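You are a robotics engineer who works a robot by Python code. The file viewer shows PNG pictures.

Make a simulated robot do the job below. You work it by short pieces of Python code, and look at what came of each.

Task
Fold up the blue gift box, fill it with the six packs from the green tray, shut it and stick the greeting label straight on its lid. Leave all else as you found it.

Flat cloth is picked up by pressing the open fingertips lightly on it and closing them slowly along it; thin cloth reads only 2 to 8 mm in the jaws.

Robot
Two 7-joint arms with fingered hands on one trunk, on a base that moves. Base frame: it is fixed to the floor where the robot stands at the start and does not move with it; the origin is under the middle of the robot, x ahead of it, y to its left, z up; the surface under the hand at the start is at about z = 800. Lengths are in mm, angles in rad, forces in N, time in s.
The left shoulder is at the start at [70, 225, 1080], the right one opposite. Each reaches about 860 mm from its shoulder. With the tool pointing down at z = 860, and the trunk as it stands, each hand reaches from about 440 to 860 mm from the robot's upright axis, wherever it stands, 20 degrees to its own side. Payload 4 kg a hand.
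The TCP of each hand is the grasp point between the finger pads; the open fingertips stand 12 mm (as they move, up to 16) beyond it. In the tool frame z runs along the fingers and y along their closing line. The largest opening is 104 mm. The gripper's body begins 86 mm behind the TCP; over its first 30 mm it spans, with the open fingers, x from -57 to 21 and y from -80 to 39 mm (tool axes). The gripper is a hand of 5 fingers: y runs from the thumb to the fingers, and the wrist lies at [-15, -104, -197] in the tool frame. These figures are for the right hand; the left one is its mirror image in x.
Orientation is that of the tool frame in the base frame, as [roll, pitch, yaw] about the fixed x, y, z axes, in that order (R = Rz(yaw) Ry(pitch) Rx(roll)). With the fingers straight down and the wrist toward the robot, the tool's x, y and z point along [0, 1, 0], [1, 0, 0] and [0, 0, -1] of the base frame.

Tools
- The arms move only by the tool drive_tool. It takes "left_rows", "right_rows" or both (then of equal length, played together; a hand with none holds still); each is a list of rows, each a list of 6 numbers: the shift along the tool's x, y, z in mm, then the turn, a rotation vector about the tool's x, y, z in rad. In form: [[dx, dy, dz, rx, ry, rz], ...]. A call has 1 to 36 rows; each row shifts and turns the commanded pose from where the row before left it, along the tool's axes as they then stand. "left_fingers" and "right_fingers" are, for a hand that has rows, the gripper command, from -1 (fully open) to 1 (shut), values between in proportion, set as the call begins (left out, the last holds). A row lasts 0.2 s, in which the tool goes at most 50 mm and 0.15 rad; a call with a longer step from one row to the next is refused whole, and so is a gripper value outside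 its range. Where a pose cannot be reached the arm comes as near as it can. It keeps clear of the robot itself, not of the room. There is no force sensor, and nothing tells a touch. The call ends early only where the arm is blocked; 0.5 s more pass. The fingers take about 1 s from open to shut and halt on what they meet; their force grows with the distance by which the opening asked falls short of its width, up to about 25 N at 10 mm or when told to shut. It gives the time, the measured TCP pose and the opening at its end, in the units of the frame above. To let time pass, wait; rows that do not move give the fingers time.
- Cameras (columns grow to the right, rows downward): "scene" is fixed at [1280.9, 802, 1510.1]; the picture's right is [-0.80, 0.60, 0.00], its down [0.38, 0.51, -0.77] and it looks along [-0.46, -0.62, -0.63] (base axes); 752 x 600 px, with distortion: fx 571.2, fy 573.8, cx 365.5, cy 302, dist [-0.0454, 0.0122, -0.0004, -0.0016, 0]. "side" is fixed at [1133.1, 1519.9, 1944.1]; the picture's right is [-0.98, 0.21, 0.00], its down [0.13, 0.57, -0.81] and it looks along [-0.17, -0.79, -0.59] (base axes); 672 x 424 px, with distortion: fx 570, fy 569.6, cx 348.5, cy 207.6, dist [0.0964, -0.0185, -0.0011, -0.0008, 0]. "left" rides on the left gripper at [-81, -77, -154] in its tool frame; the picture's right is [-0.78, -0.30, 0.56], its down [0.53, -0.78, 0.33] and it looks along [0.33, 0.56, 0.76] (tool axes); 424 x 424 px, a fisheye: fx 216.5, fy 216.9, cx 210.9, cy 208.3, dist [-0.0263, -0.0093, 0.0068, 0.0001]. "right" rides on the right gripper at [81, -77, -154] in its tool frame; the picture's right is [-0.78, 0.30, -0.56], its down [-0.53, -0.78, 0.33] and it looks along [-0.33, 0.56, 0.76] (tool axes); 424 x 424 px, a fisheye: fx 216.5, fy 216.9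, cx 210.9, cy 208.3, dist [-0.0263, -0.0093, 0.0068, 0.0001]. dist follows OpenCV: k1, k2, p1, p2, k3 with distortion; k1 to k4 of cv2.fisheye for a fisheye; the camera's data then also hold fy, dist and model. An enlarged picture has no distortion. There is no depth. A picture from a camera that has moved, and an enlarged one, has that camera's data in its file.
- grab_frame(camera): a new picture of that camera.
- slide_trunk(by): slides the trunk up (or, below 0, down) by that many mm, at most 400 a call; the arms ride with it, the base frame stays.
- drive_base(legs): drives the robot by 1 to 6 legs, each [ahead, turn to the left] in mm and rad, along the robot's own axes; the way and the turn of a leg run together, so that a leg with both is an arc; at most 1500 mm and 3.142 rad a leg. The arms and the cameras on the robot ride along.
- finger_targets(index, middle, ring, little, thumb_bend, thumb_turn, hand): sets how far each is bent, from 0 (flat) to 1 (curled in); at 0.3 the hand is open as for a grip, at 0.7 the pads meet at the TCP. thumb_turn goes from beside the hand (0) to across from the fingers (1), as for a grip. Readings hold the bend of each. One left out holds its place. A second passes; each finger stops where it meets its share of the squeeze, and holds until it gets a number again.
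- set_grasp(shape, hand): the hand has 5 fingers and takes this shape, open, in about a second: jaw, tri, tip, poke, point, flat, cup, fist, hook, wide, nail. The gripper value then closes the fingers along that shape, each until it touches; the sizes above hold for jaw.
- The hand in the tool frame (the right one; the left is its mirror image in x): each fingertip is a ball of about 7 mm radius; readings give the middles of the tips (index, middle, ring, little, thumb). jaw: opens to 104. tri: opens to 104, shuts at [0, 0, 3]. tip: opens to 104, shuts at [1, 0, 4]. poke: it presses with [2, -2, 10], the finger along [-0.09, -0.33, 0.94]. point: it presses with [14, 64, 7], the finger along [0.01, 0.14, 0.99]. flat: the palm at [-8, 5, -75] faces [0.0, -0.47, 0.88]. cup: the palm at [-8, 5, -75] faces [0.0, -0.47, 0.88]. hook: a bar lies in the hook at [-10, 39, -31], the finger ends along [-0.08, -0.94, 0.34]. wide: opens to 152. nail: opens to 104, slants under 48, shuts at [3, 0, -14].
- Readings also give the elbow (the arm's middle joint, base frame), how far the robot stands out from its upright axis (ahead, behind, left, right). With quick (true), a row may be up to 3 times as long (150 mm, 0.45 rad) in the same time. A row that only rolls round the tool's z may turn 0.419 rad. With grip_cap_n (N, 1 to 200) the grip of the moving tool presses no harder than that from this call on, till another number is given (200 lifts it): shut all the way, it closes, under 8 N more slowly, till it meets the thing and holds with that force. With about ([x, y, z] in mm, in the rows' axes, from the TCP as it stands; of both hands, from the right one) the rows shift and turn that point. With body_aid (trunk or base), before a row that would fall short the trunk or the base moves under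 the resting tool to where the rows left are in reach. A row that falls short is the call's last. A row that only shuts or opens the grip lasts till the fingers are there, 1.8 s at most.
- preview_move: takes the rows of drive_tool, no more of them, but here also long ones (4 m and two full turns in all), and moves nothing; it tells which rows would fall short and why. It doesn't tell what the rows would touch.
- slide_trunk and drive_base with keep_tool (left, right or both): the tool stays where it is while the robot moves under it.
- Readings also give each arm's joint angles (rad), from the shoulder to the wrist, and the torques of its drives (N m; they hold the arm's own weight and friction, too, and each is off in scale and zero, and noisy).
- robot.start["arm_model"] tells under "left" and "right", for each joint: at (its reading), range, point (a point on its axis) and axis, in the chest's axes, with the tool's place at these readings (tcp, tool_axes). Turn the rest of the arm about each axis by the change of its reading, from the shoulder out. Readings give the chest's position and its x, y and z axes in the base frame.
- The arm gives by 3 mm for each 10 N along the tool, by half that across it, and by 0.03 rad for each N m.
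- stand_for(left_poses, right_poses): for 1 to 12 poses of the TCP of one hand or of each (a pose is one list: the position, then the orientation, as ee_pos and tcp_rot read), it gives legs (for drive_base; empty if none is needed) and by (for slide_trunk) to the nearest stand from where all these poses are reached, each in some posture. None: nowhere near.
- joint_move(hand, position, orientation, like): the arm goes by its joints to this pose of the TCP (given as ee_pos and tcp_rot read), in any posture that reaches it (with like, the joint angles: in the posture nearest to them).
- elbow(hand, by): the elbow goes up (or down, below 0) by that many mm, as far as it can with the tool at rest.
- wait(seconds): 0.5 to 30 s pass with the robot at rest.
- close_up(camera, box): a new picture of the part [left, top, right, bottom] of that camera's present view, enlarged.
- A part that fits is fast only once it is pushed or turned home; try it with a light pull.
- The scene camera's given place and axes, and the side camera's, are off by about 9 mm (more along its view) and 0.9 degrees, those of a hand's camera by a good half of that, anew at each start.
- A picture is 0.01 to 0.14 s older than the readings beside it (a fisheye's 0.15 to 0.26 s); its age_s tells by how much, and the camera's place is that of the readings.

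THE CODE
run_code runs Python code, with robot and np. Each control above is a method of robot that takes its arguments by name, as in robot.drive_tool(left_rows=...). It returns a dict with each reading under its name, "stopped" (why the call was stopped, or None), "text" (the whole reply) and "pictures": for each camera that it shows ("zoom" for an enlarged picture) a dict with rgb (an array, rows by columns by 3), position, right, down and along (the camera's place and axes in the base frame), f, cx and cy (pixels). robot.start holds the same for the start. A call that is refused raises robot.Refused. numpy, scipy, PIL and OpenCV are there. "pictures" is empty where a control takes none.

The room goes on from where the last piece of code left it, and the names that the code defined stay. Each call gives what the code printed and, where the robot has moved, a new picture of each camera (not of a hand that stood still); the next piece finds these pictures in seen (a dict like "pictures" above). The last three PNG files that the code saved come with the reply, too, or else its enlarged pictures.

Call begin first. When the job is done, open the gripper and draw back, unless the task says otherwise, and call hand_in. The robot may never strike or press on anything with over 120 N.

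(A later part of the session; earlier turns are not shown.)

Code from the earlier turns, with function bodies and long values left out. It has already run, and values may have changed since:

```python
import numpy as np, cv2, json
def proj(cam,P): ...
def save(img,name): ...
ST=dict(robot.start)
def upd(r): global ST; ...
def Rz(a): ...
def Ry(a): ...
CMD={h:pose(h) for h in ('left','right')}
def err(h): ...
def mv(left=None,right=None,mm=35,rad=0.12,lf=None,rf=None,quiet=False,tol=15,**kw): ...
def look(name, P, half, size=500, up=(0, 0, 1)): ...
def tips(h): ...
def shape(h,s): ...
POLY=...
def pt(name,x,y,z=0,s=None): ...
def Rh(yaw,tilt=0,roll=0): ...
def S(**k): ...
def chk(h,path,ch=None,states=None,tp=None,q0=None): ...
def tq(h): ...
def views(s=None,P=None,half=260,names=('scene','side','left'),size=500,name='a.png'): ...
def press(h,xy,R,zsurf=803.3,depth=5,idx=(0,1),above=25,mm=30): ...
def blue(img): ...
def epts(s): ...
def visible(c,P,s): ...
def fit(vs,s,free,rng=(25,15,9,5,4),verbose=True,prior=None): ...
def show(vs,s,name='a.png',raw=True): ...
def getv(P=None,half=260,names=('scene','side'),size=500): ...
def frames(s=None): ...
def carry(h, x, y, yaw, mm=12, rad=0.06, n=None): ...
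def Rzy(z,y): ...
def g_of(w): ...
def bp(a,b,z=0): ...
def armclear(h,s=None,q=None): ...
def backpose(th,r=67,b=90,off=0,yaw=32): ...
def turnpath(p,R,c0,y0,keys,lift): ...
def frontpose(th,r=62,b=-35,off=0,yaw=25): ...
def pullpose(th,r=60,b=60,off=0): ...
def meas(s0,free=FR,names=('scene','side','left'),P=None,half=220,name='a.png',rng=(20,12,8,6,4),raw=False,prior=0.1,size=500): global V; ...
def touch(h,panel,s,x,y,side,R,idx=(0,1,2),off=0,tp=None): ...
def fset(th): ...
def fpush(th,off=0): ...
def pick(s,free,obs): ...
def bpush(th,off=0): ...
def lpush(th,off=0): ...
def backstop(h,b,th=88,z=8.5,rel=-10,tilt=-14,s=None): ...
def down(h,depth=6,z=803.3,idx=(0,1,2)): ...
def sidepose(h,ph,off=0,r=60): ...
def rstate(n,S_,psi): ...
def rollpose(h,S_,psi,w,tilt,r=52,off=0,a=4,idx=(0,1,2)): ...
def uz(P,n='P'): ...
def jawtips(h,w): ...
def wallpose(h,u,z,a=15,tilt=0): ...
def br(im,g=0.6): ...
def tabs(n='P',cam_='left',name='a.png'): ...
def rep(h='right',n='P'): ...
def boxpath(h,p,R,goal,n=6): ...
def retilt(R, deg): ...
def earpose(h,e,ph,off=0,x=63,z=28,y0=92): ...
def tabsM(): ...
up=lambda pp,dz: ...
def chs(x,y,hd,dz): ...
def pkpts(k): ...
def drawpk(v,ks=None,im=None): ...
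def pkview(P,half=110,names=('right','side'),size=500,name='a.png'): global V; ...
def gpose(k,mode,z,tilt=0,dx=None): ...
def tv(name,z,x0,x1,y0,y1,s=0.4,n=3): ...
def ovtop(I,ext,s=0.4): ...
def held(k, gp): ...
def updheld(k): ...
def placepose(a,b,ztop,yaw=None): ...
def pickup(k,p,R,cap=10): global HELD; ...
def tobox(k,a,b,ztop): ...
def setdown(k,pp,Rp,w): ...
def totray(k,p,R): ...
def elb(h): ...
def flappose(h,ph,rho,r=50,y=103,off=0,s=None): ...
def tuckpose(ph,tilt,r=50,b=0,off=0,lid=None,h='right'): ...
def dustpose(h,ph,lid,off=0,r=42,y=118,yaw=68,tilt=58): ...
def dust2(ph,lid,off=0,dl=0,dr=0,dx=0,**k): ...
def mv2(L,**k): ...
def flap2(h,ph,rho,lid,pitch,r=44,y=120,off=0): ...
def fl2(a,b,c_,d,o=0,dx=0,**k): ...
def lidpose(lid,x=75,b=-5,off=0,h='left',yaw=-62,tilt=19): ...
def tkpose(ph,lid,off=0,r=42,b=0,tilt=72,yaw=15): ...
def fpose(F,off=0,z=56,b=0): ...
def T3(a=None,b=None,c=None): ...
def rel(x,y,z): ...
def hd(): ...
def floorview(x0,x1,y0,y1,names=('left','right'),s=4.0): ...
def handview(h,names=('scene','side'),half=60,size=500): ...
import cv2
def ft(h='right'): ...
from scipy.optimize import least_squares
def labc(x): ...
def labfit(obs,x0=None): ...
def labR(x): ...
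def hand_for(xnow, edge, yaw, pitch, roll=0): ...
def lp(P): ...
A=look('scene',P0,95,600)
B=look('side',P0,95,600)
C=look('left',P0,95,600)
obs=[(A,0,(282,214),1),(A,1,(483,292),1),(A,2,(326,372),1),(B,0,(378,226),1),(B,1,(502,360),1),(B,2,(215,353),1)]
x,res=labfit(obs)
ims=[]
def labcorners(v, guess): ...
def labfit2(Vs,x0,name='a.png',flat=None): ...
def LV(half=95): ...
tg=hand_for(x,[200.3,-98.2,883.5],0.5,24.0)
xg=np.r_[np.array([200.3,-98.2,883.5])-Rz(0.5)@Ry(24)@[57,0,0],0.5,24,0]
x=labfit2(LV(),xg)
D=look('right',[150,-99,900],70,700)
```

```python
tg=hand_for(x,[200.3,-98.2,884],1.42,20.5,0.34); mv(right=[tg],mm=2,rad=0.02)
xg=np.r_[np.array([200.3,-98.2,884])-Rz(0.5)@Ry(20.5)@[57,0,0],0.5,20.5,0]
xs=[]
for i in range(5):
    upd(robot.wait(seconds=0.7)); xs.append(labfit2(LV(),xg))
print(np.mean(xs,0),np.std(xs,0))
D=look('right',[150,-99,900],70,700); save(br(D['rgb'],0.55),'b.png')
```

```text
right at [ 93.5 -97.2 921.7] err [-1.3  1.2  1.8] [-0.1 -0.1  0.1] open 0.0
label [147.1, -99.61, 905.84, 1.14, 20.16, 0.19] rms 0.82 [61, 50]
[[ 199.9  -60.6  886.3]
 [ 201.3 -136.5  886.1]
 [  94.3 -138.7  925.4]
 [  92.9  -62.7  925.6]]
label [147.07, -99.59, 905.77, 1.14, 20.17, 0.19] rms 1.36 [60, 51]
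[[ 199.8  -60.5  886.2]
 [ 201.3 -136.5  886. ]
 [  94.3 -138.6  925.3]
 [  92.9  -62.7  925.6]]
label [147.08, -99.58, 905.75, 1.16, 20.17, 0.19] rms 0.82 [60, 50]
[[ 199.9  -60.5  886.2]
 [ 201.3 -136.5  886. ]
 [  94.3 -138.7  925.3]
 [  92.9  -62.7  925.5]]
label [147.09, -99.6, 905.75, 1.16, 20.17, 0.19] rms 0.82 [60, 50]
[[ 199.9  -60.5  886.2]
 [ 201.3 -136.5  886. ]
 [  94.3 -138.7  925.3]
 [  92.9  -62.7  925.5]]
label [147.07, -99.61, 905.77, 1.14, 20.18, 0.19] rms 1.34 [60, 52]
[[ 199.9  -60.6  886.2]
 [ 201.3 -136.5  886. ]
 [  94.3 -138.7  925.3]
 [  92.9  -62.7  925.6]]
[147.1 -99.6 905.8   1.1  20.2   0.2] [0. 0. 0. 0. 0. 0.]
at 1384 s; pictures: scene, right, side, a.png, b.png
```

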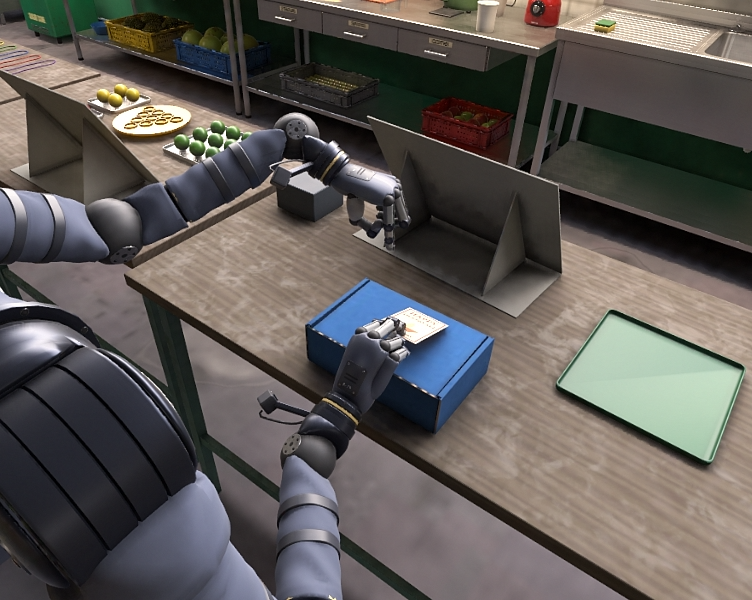

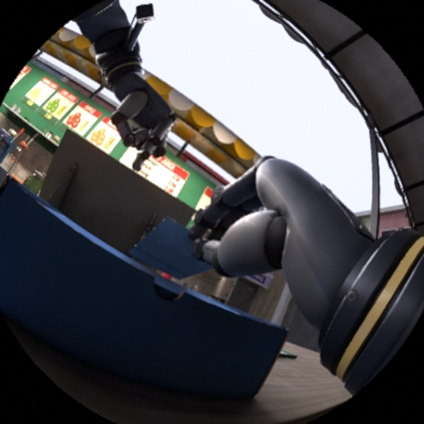

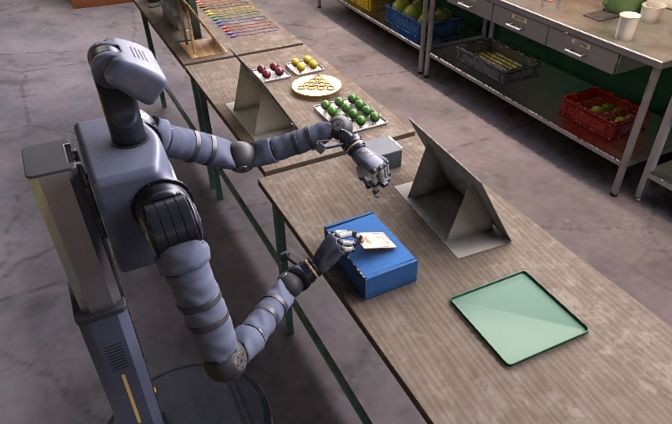

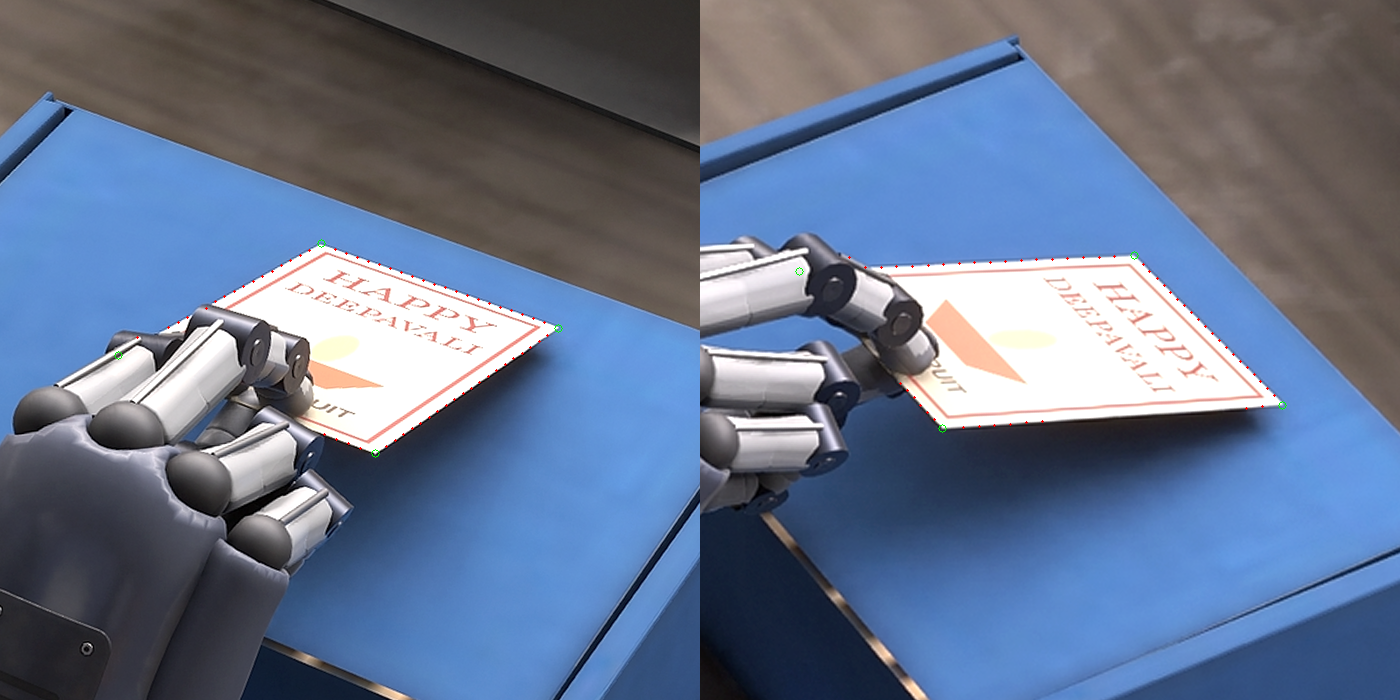

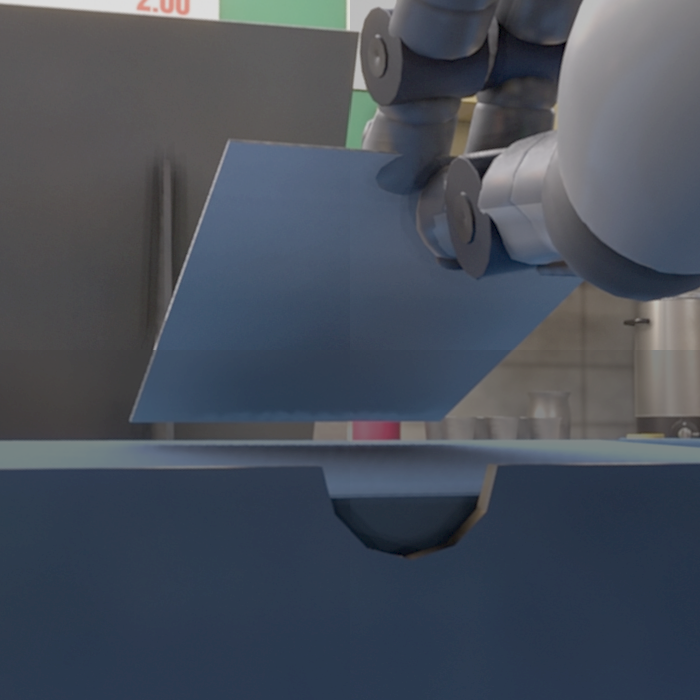

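```python
x=np.mean(xs,0)
tg=hand_for(x,[200.3,-98.2,883],0.5,20.2,0); mv(right=[tg],mm=2,rad=0.02)
xg=np.r_[np.array([200.3,-98.2,883])-Rz(0.5)@Ry(20.2)@[57,0,0],0.5,20.2,0]
x=labfit2(LV(),xg)
if abs(x[3]-0.5)<1.0:
    p,R=CMD['right']; mv(right=[(p+[0,0,-4.5],R)],mm=1.5)
    x=labfit2(LV(),x)
D=look('right',[150,-99,900],70,700); save(br(D['rgb'],0.55),'b.png')
```

```text
right at [ 95.2 -96.4 918.7] err [0.6 0.5 1.9] [ 0.  -0.2  0.2] open 0.0
label [146.89, -98.44, 902.6, 0.82, 20.2, 0.17] rms 0.94 [61, 50]
[[ 199.9  -59.7  883. ]
 [ 200.9 -135.7  882.8]
 [  93.9 -137.2  922.2]
 [  92.9  -61.2  922.4]]
right at [ 94.8 -96.7 914.8] err [0.2 0.2 2.5] [ 0.  -0.2  0.2] open 0.0
label [147.67, -97.89, 899.11, 0.88, 18.51, 0.47] rms 0.6 [60, 49]
[[ 201.2  -59.1  881.3]
 [ 202.2 -135.1  880.7]
 [  94.1 -136.7  916.9]
 [  93.1  -60.7  917.5]]
at 1386 s; pictures: scene, right, side, a.png, b.png
```

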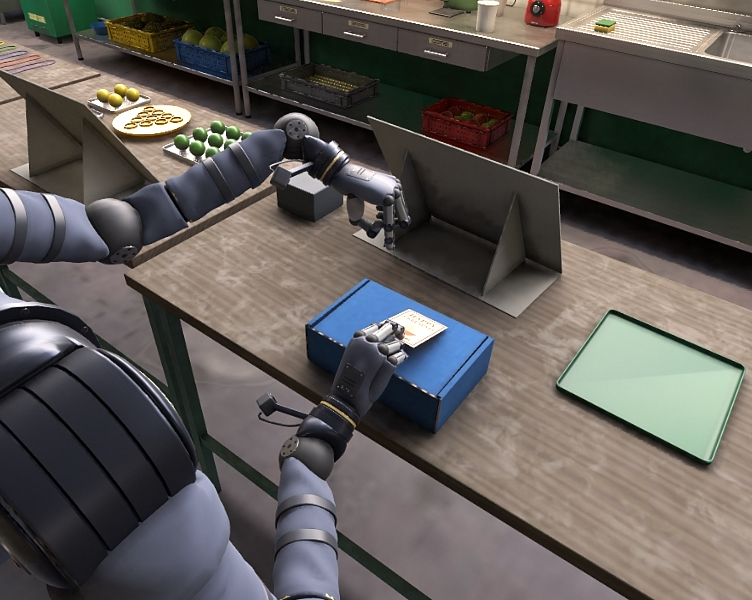

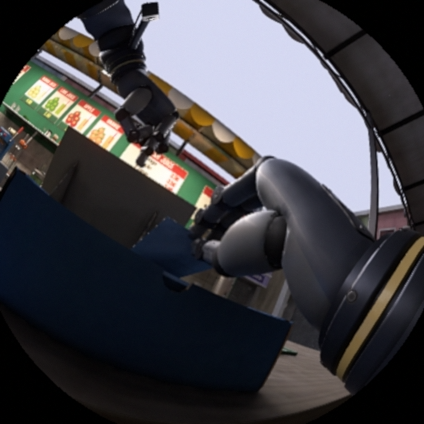

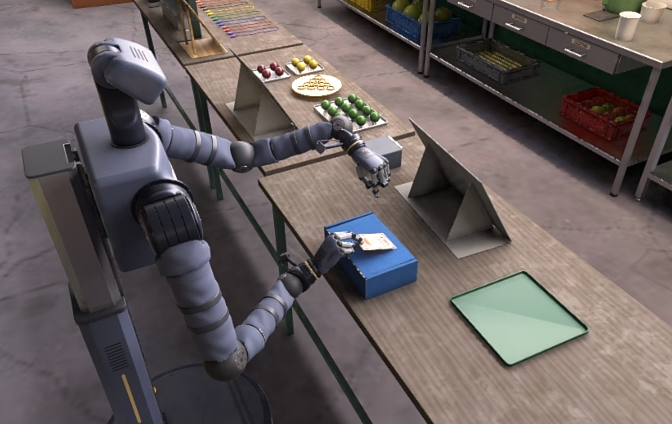

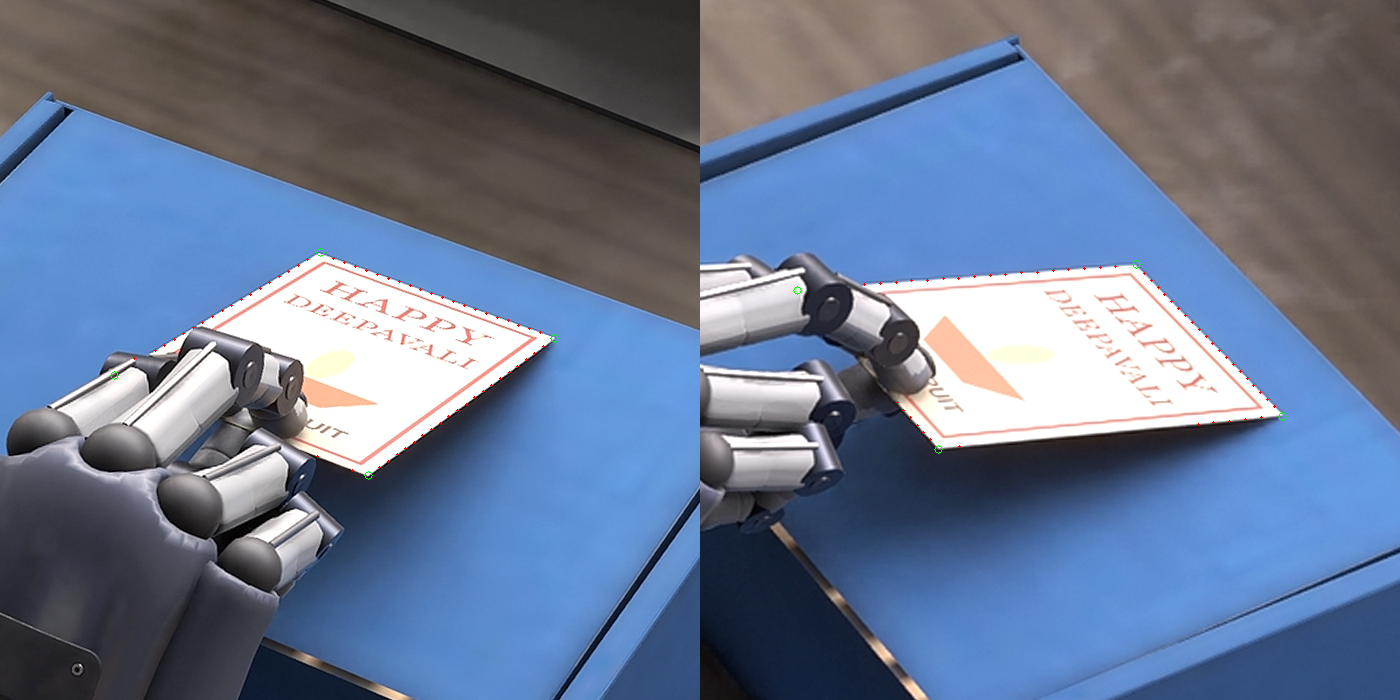

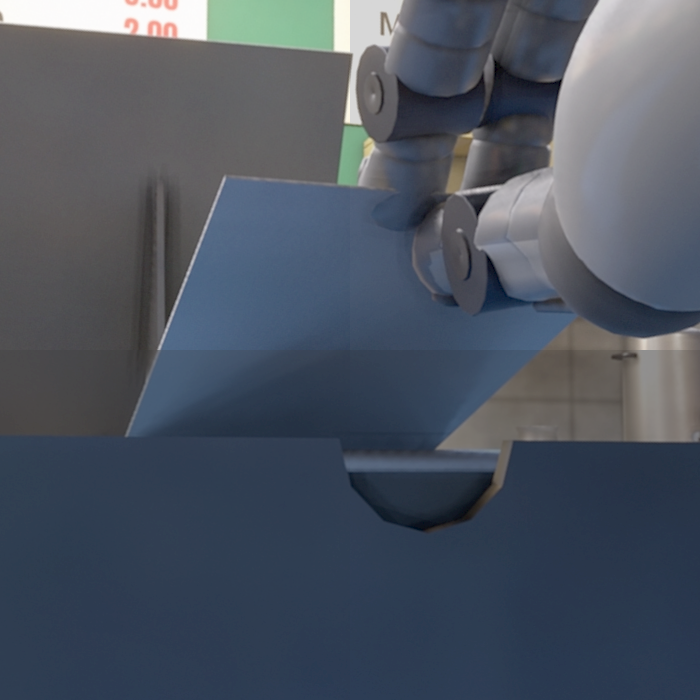

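```python
mv(left=[lp([192,-97,935]),lp([192,-97,902])],mm=15)
print(tips('left')[0])
save(handview('left',('scene','side'),50,600),'b.png')
x=labfit2(LV(),x)
```

```text
left at [192.2 -93.5 906.1] err [-1.3  2.7  1.6] [ 0.  -0.2  0.2] open 0.0
[190.7 -94.3 903.6]
label [147.97, -98.19, 898.74, 0.18, 17.96, 0.84] rms 0.87 [56, 44]
[[ 202.3  -60.   881.7]
 [ 202.1 -136.   880.6]
 [  93.7 -136.4  915.8]
 [  93.8  -60.4  916.8]]
at 1388 s; pictures: scene, left, side, b.png, a.png
```

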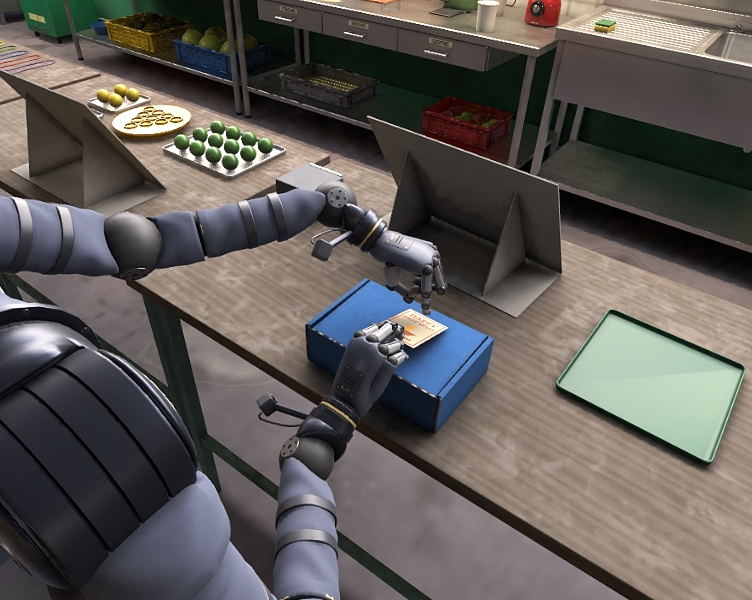

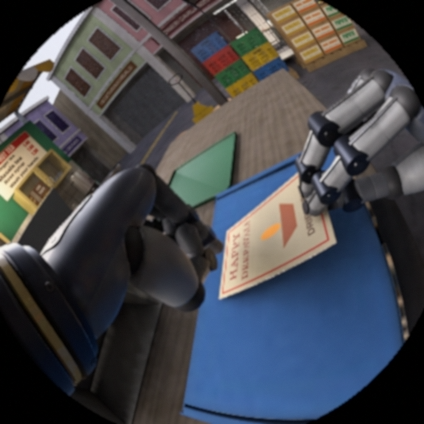

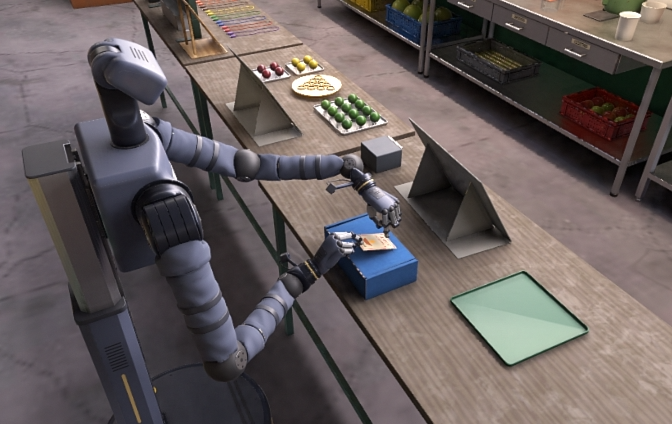

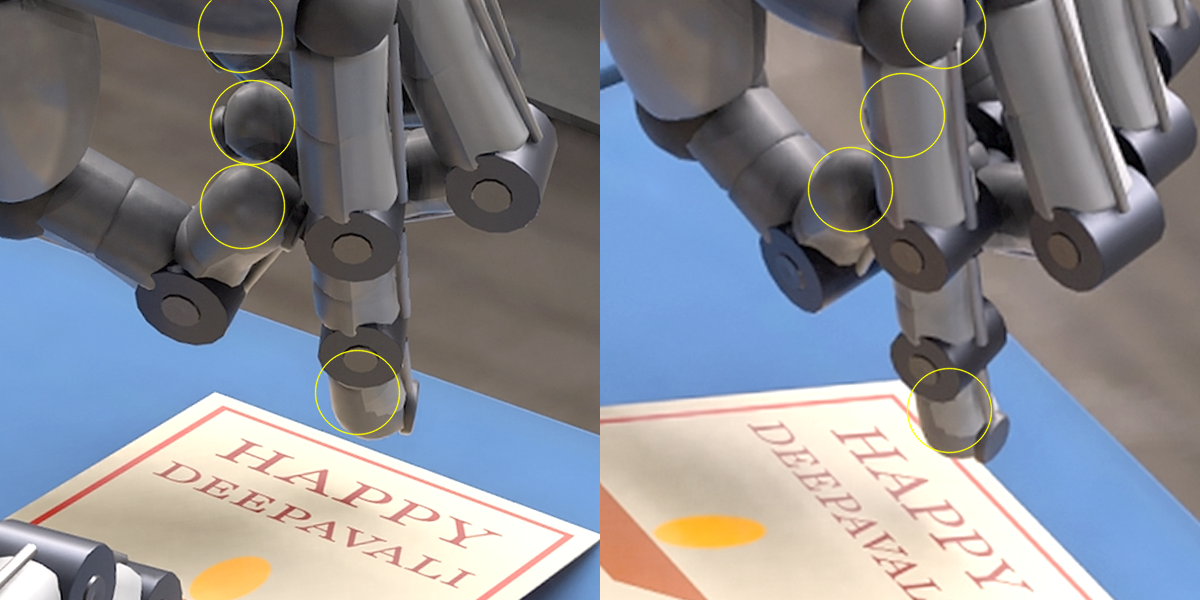

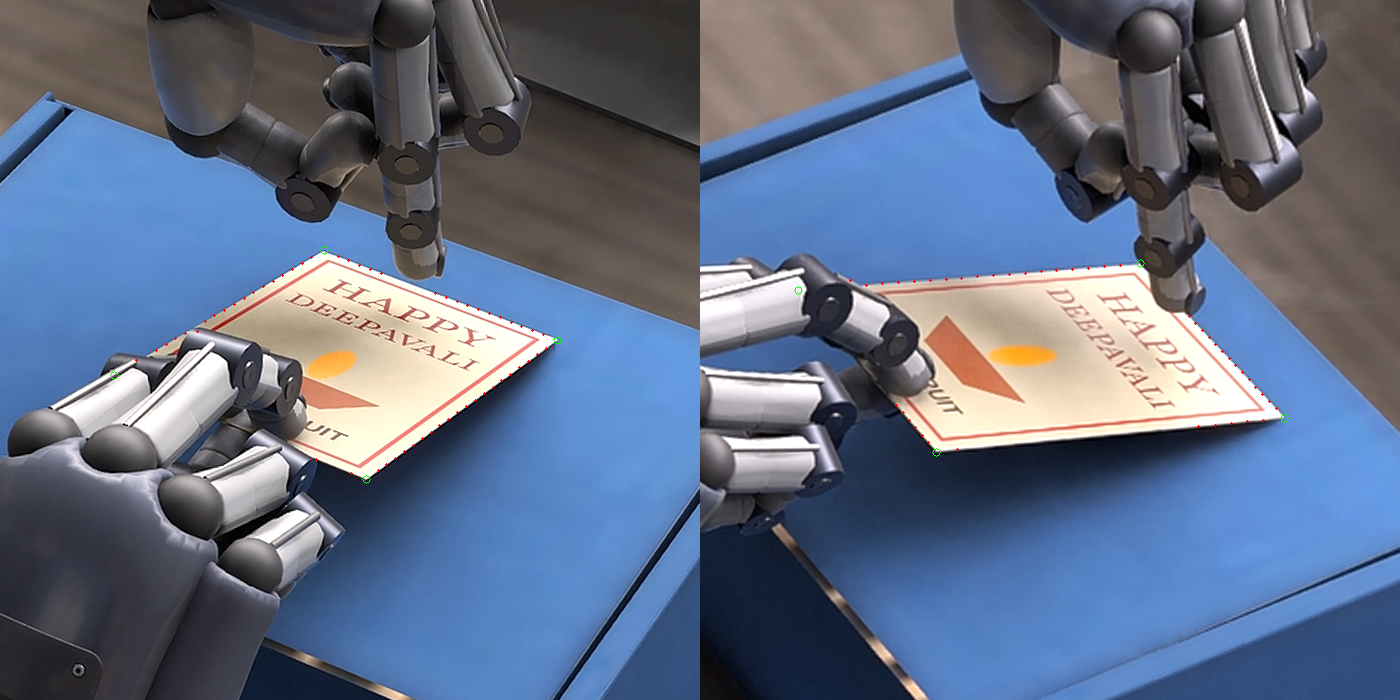

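```python
for z in (894,891,889,887.5,886):
    mv(left=[lp([192,-99.5,z])],mm=3,quiet=True)
    print(z,tips('left')[0],err('left')[0],ST['left_fingertips'][0],'R',err('right')[0],np.round(tq('left'),2))
save(handview('left',('scene','side'),40,600),'b.png')
x=labfit2(LV(),x)
```

```text
894 [191.7 -98.5 897.1] [-0.3  1.   3.2] [-1.6, -0.6, 2.5] R [0.2 0.2 2.5] [18.8 -1.9  4.8  7.7  0.7  0.4  0. ]
891 [190.6 -98.3 893.5] [-1.4  1.2  2.6] [-1.6, -0.6, 2.5] R [0.2 0.1 2.3] [19.  -1.3  5.1  7.8  0.8  0.5  0. ]
889 [192.8 -97.3 890.6] [0.8 2.2 1.7] [-1.6, -0.6, 2.5] R [0.2 0.2 2.4] [18.3 -2.1  5.2  7.   0.9  0.4  0. ]
887.5 [190.8 -98.6 890.8] [-1.3  1.   3.4] [-1.6, -0.6, 2.5] R [-0.1  0.3  2.4] [16.9 -1.8  3.7  7.   0.5 -0.   0. ]
886 [ 191.4 -100.9  891.1] [-0.8  0.6  4.6] [-1.9, 1.5, 2.8] R [-0.2  0.4  2.5] [15.2 -1.5  3.1  6.1  0.4 -0.  -0. ]
label [147.79, -98.12, 898.53, -0.19, 18.21, 0.41] rms 1.2 [50, 36]
[[ 202.1  -60.3  881. ]
 [ 201.7 -136.3  880.5]
 [  93.4 -135.9  916.1]
 [  93.9  -59.9  916.6]]
at 1391 s; pictures: scene, left, side, b.png, a.png
```

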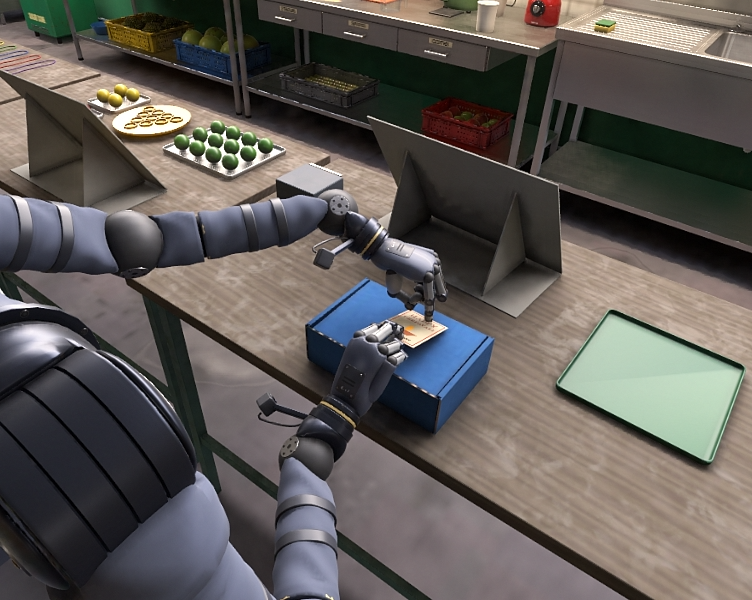

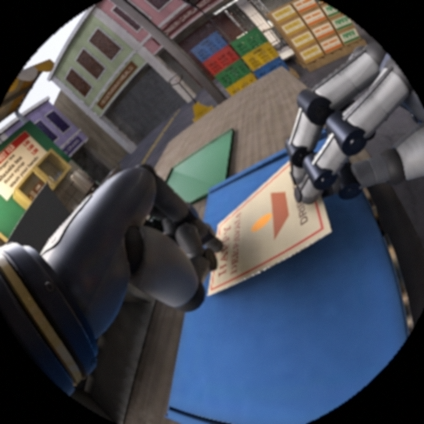

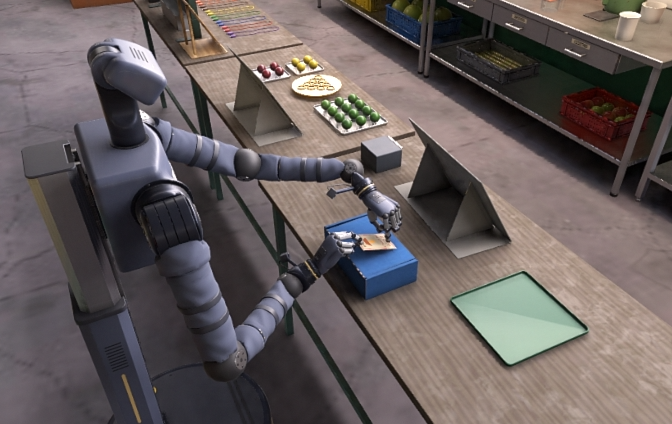

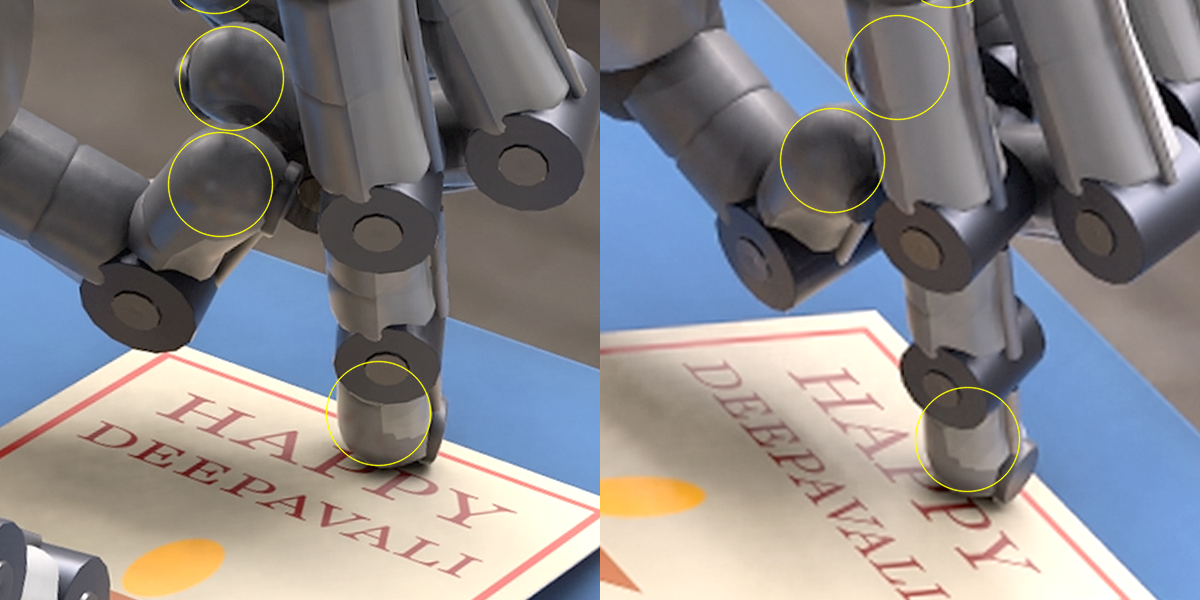

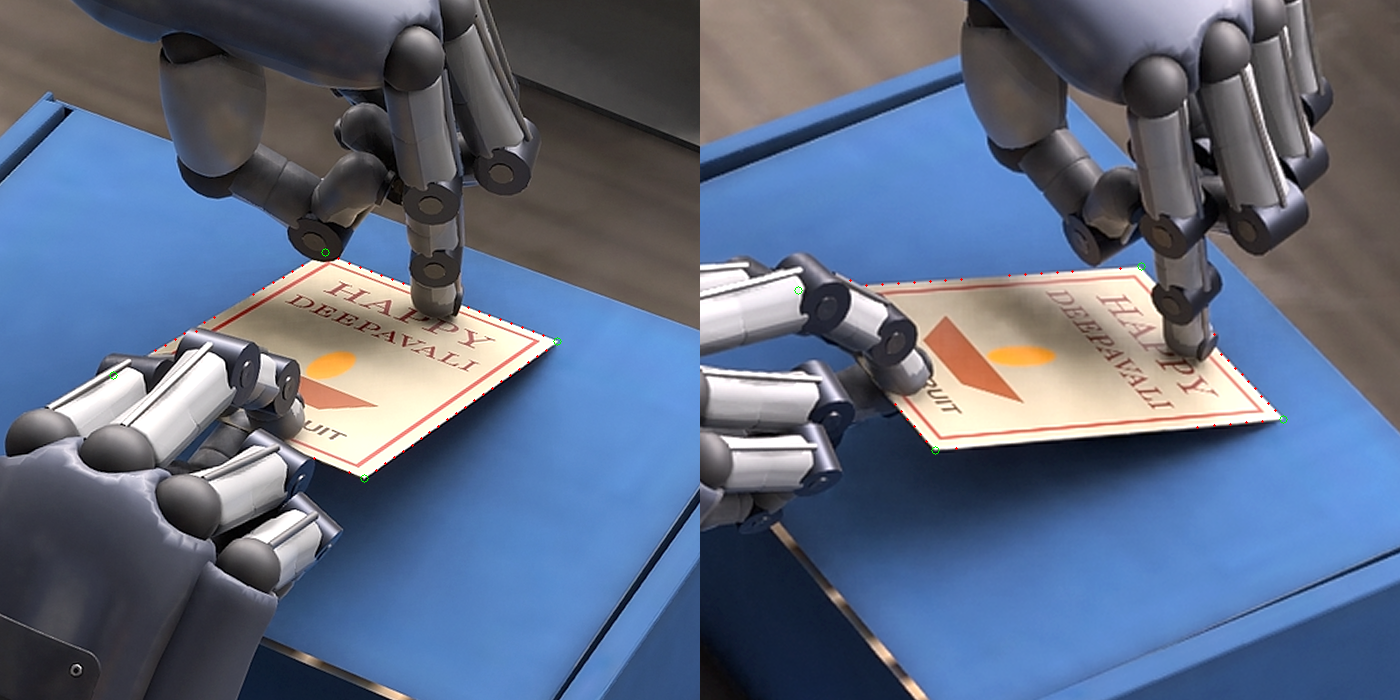

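```python
p,R=CMD['right']; mv(right=[(p+[0,-1.2,0],R)],mm=1.5)
x=labfit2(LV(),x)
mv(right=[CMD['right']],rf=g_of(12)); upd(robot.wait(seconds=0.8))
print(tips('right'),ST['right_opening'],tips('left')[0],tq('left'))
x=labfit2(LV(),x)
D=look('right',[120,-99,900],60,700); save(br(D['rgb'],0.55),'b.png')
```

```text
right at [ 93.9 -97.6 914.3] err [-0.7  0.5  2. ] [ 0.  -0.2  0.2] open 0.0
label [147.32, -98.83, 898.67, 0.46, 18.24, 0.4] rms 1.85 [48, 35]
[[ 201.2  -60.4  881.1]
 [ 201.7 -136.4  880.6]
 [  93.4 -137.3  916.3]
 [  93.   -61.3  916.8]]
right at [ 94.  -97.6 914.4] err [-0.6  0.5  2.1] [ 0.  -0.2  0.2] open 11.5
[[ 100.8  -88.8  926.4]
 [ 101.  -106.1  926.2]
 [  38.7 -123.5  920.4]
 [  31.9 -135.6  920.4]
 [  93.2  -97.9  900.2]] 12.4 [ 192.1 -100.8  889.2] [16.7 -1.3  3.7  6.4  0.4 -0.1  0. ]
label [145.95, -98.65, 894.62, 0.5, 14.12, 0.34] rms 1.8 [43, 39]
[[ 200.9  -60.2  880.9]
 [ 201.5 -136.2  880.5]
 [  90.9 -137.1  908.3]
 [  90.4  -61.1  908.8]]
at 1394 s; pictures: scene, right, side, a.png, b.png
```

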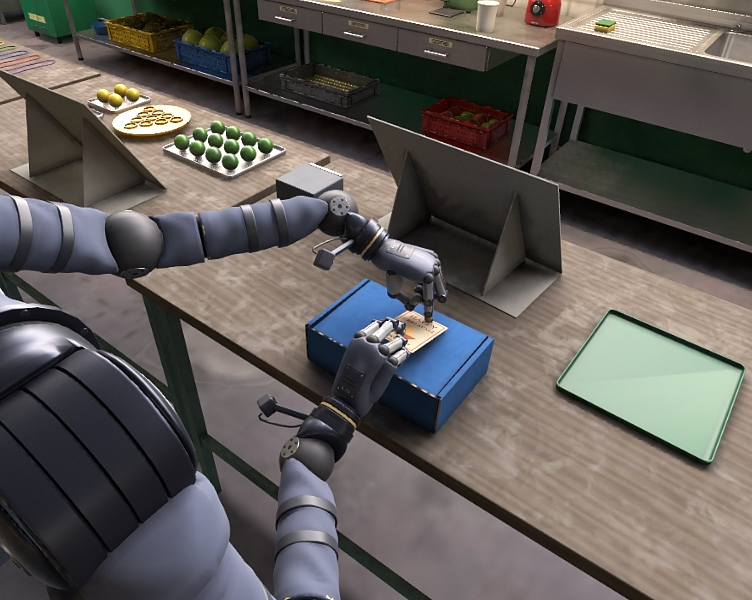

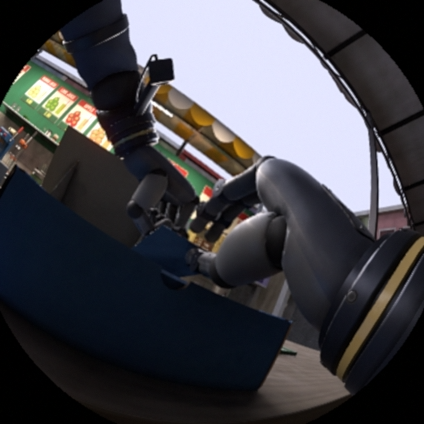

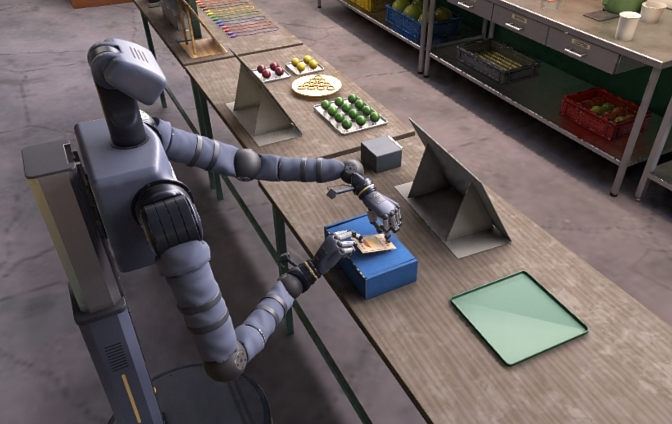

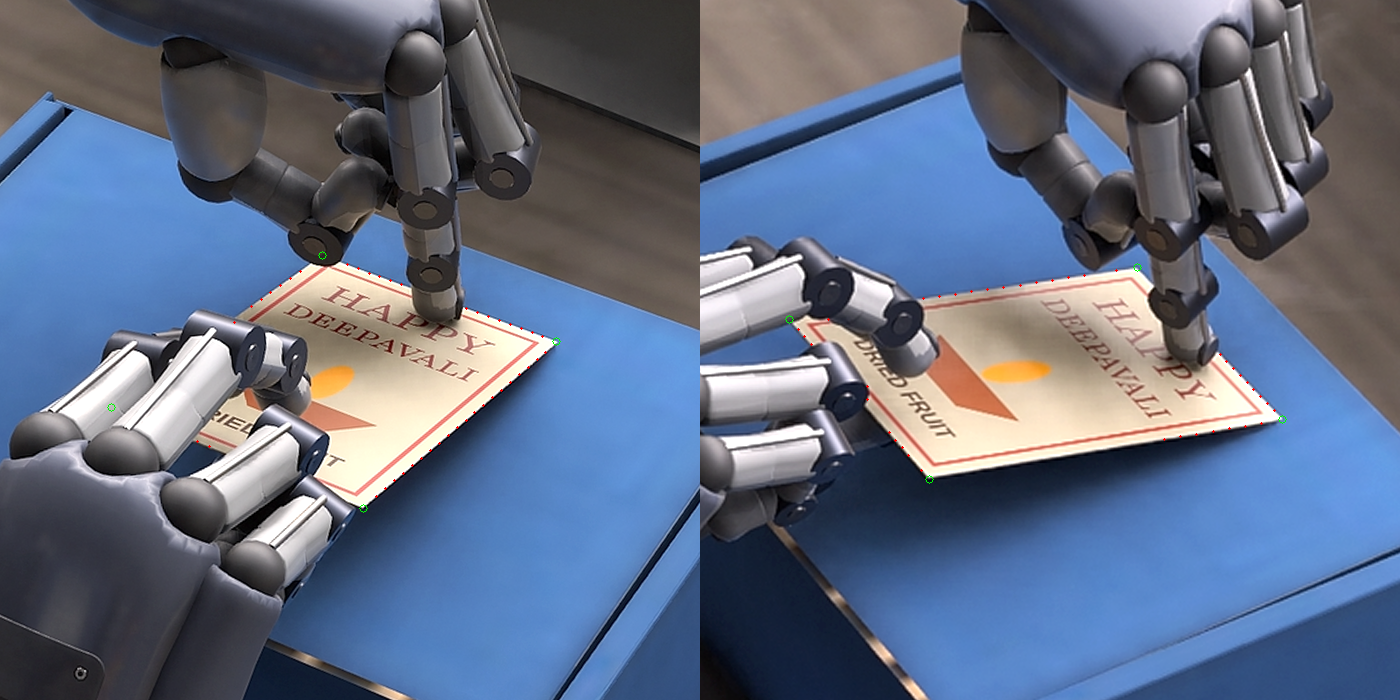

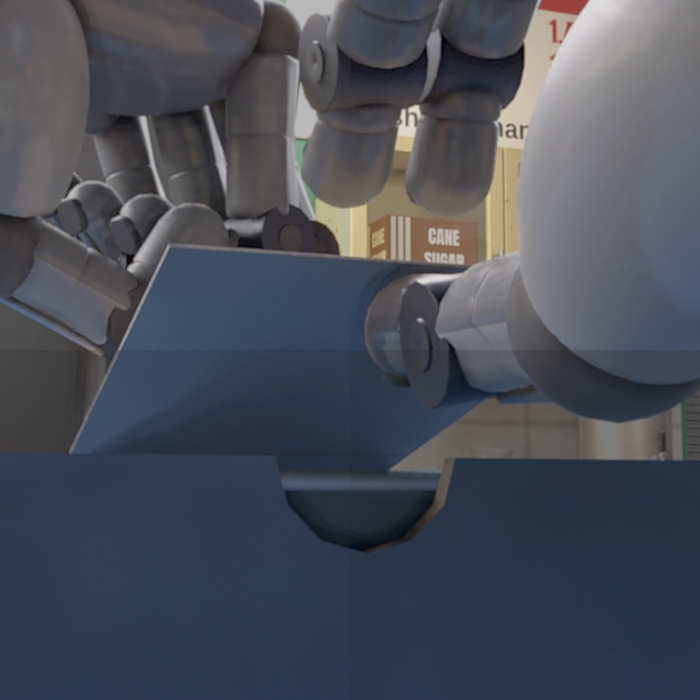

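```python
p,R=CMD['right']
mv(right=[(p+[-8,0,-1.5],R)],mm=1.5)
mv(right=[(p+[-26,0,-1.5],R)],left=[lp([192,-99.5,884.5])],mm=1.5)
print(tips('right'),tips('left')[0],tq('left'))
xg=np.array([144,-98.7,879.5,0.5,-1.5,0.])
x=labfit2(LV(),xg)
D=look('right',[120,-99,890],70,700); save(br(D['rgb'],0.55),'b.png')
```

```text
right at [ 87.2 -98.  913. ] err [0.6 0.1 2.2] [ 0.  -0.2  0.2] open 10.2
left at [192.8 -97.2 889. ] err [-0.6  1.5  2. ] [ 0.1 -0.2  0.1] open 0.0
right at [ 68.7 -98.6 910.7] err [ 0.2 -0.5 -0.1] [ 0.  -0.2  0.2] open 9.9
[[  75.6  -89.7  922.7]
 [  75.8 -107.   922.5]
 [  13.5 -124.4  916.7]
 [   6.7 -136.5  916.7]
 [  68.9  -98.5  896.8]] [ 191.8 -100.9  885.5] [18.7 -1.4  4.8  7.3  0.8  0.4  0. ]
label [142.82, -97.9, 879.45, 0.4, -1.64, 0.23] rms 1.34 [51, 60]
[[ 199.5  -59.5  881.2]
 [ 200.1 -135.5  880.9]
 [  86.1 -136.3  877.7]
 [  85.6  -60.3  878. ]]
at 1399 s; pictures: scene, right, side, a.png, b.png
```

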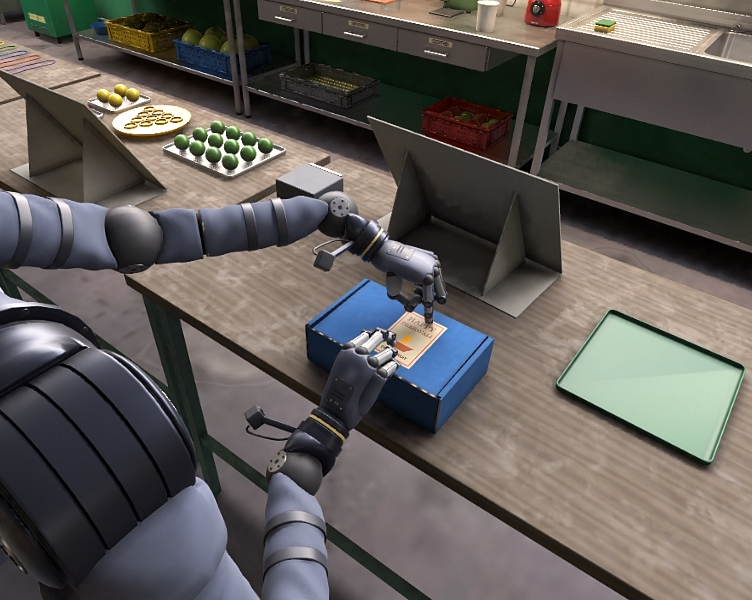

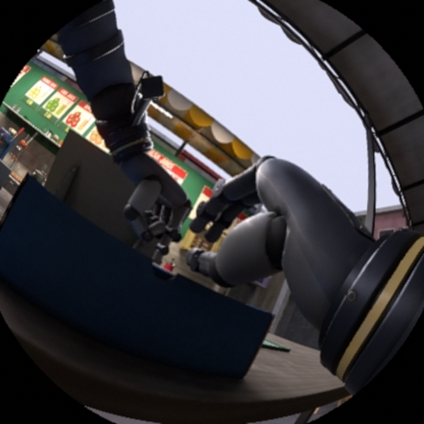

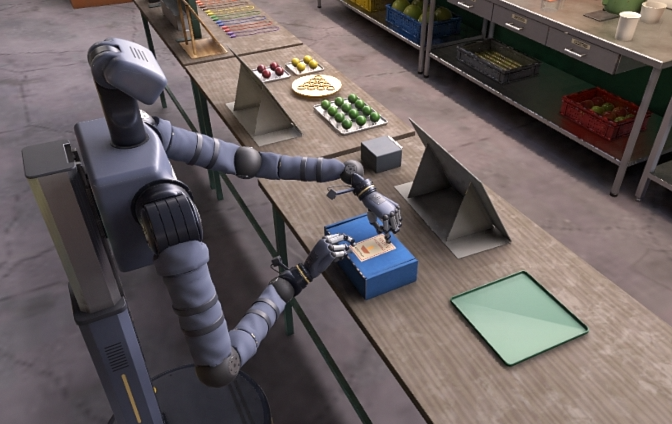

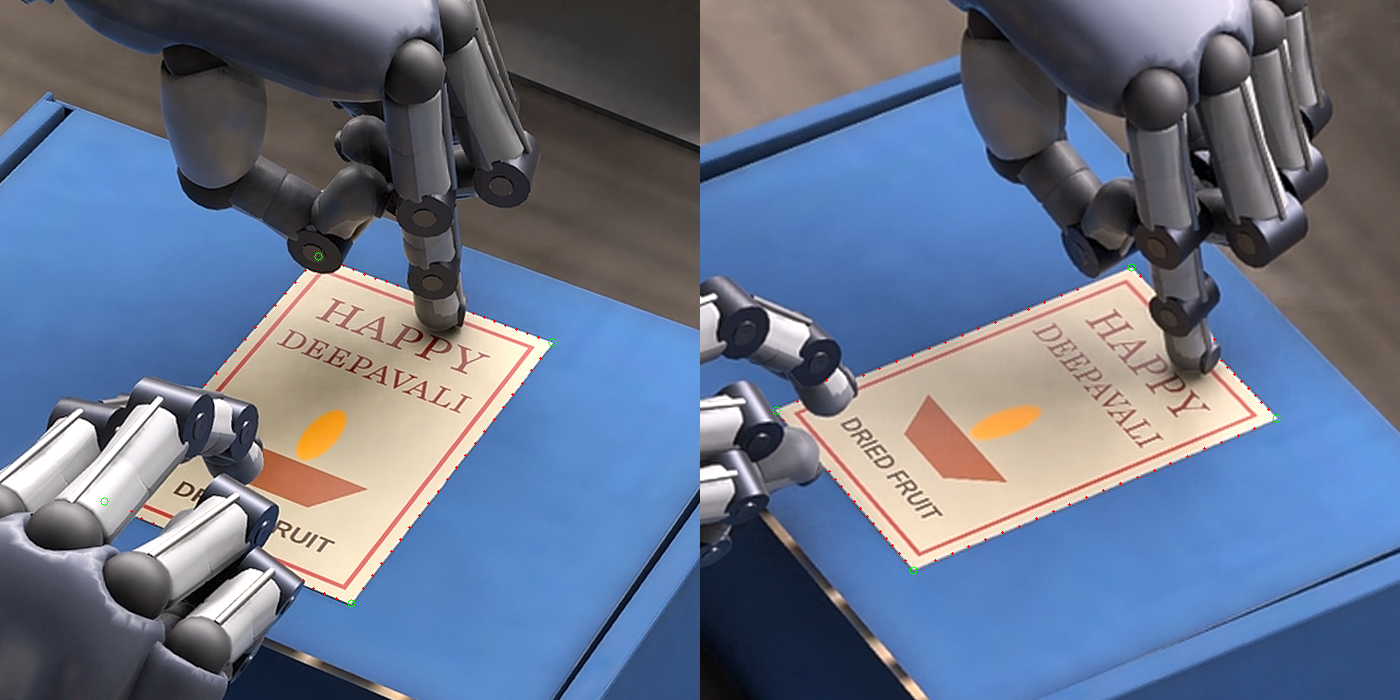

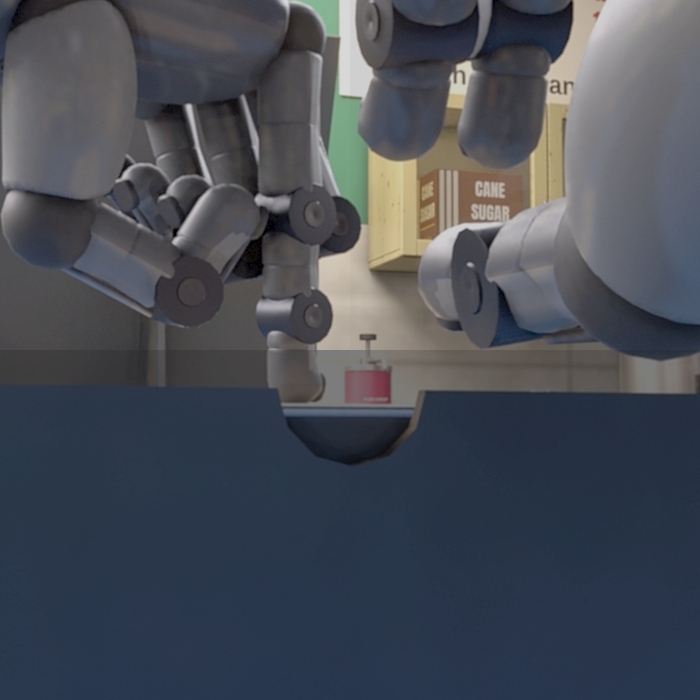

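```python
p,R=CMD['right']
mv(right=[(p+[-30,0,15],R)],mm=6)
mv(right=[(np.array([-30,-200,960.]),Rh(0,50))],mm=20,rad=0.08)
t0=np.array(tq('left')); print(t0)
for z in (883,881.5,880):
    mv(left=[lp([192,-99.5,z])],mm=3,quiet=True)
    print(z,tips('left')[0],err('left')[0],ST['left_fingertips'][0],np.round(tq('left')-t0,2))
upd(robot.wait(seconds=1.5))
print(tips('left')[0],np.round(tq('left')-t0,2))
x=labfit2(LV(),xg)
```

```text
right at [ 38.9 -98.8 926.3] err [ 0.3 -0.7  0.5] [-0.  -0.1  0.2] open 9.9
right at [ -29.9 -202.1  961.3] err [ 0.1 -2.1  1.3] [-0.1  0.2  0.1] open 9.9
[18.3 -1.3  4.2  6.8  0.5  0.2  0. ]
883 [191.  -99.2 886.5] [-0.9  1.7  3.5] [-2.1, 0.6, 2.9] [-1.4  0.  -0.2 -0.2 -0.  -0.  -0. ]
881.5 [189.8 -99.7 886.6] [-0.7 -0.4  4.8] [-3.0, -1.0, 1.9] [-2.4 -0.3 -0.5 -1.  -0.2 -0.1 -0.1]
880 [ 190.7 -100.4  885.8] [-0.9 -0.4  6.6] [-2.1, -0.5, 3.3] [-2.4  0.5 -0.9 -0.9 -0.3 -0.1 -0.1]
[190.6 -99.9 885.9] [-2.  -0.2 -0.7 -1.2 -0.3  0.1 -0.2]
label [142.93, -97.7, 879.19, 0.24, -1.71, 0.27] rms 0.99 [65, 68]
[[ 199.7  -59.5  881.1]
 [ 200.1 -135.5  880.7]
 [  86.1 -135.9  877.3]
 [  85.8  -59.9  877.7]]
at 1405 s; pictures: scene, right, side, a.png
```

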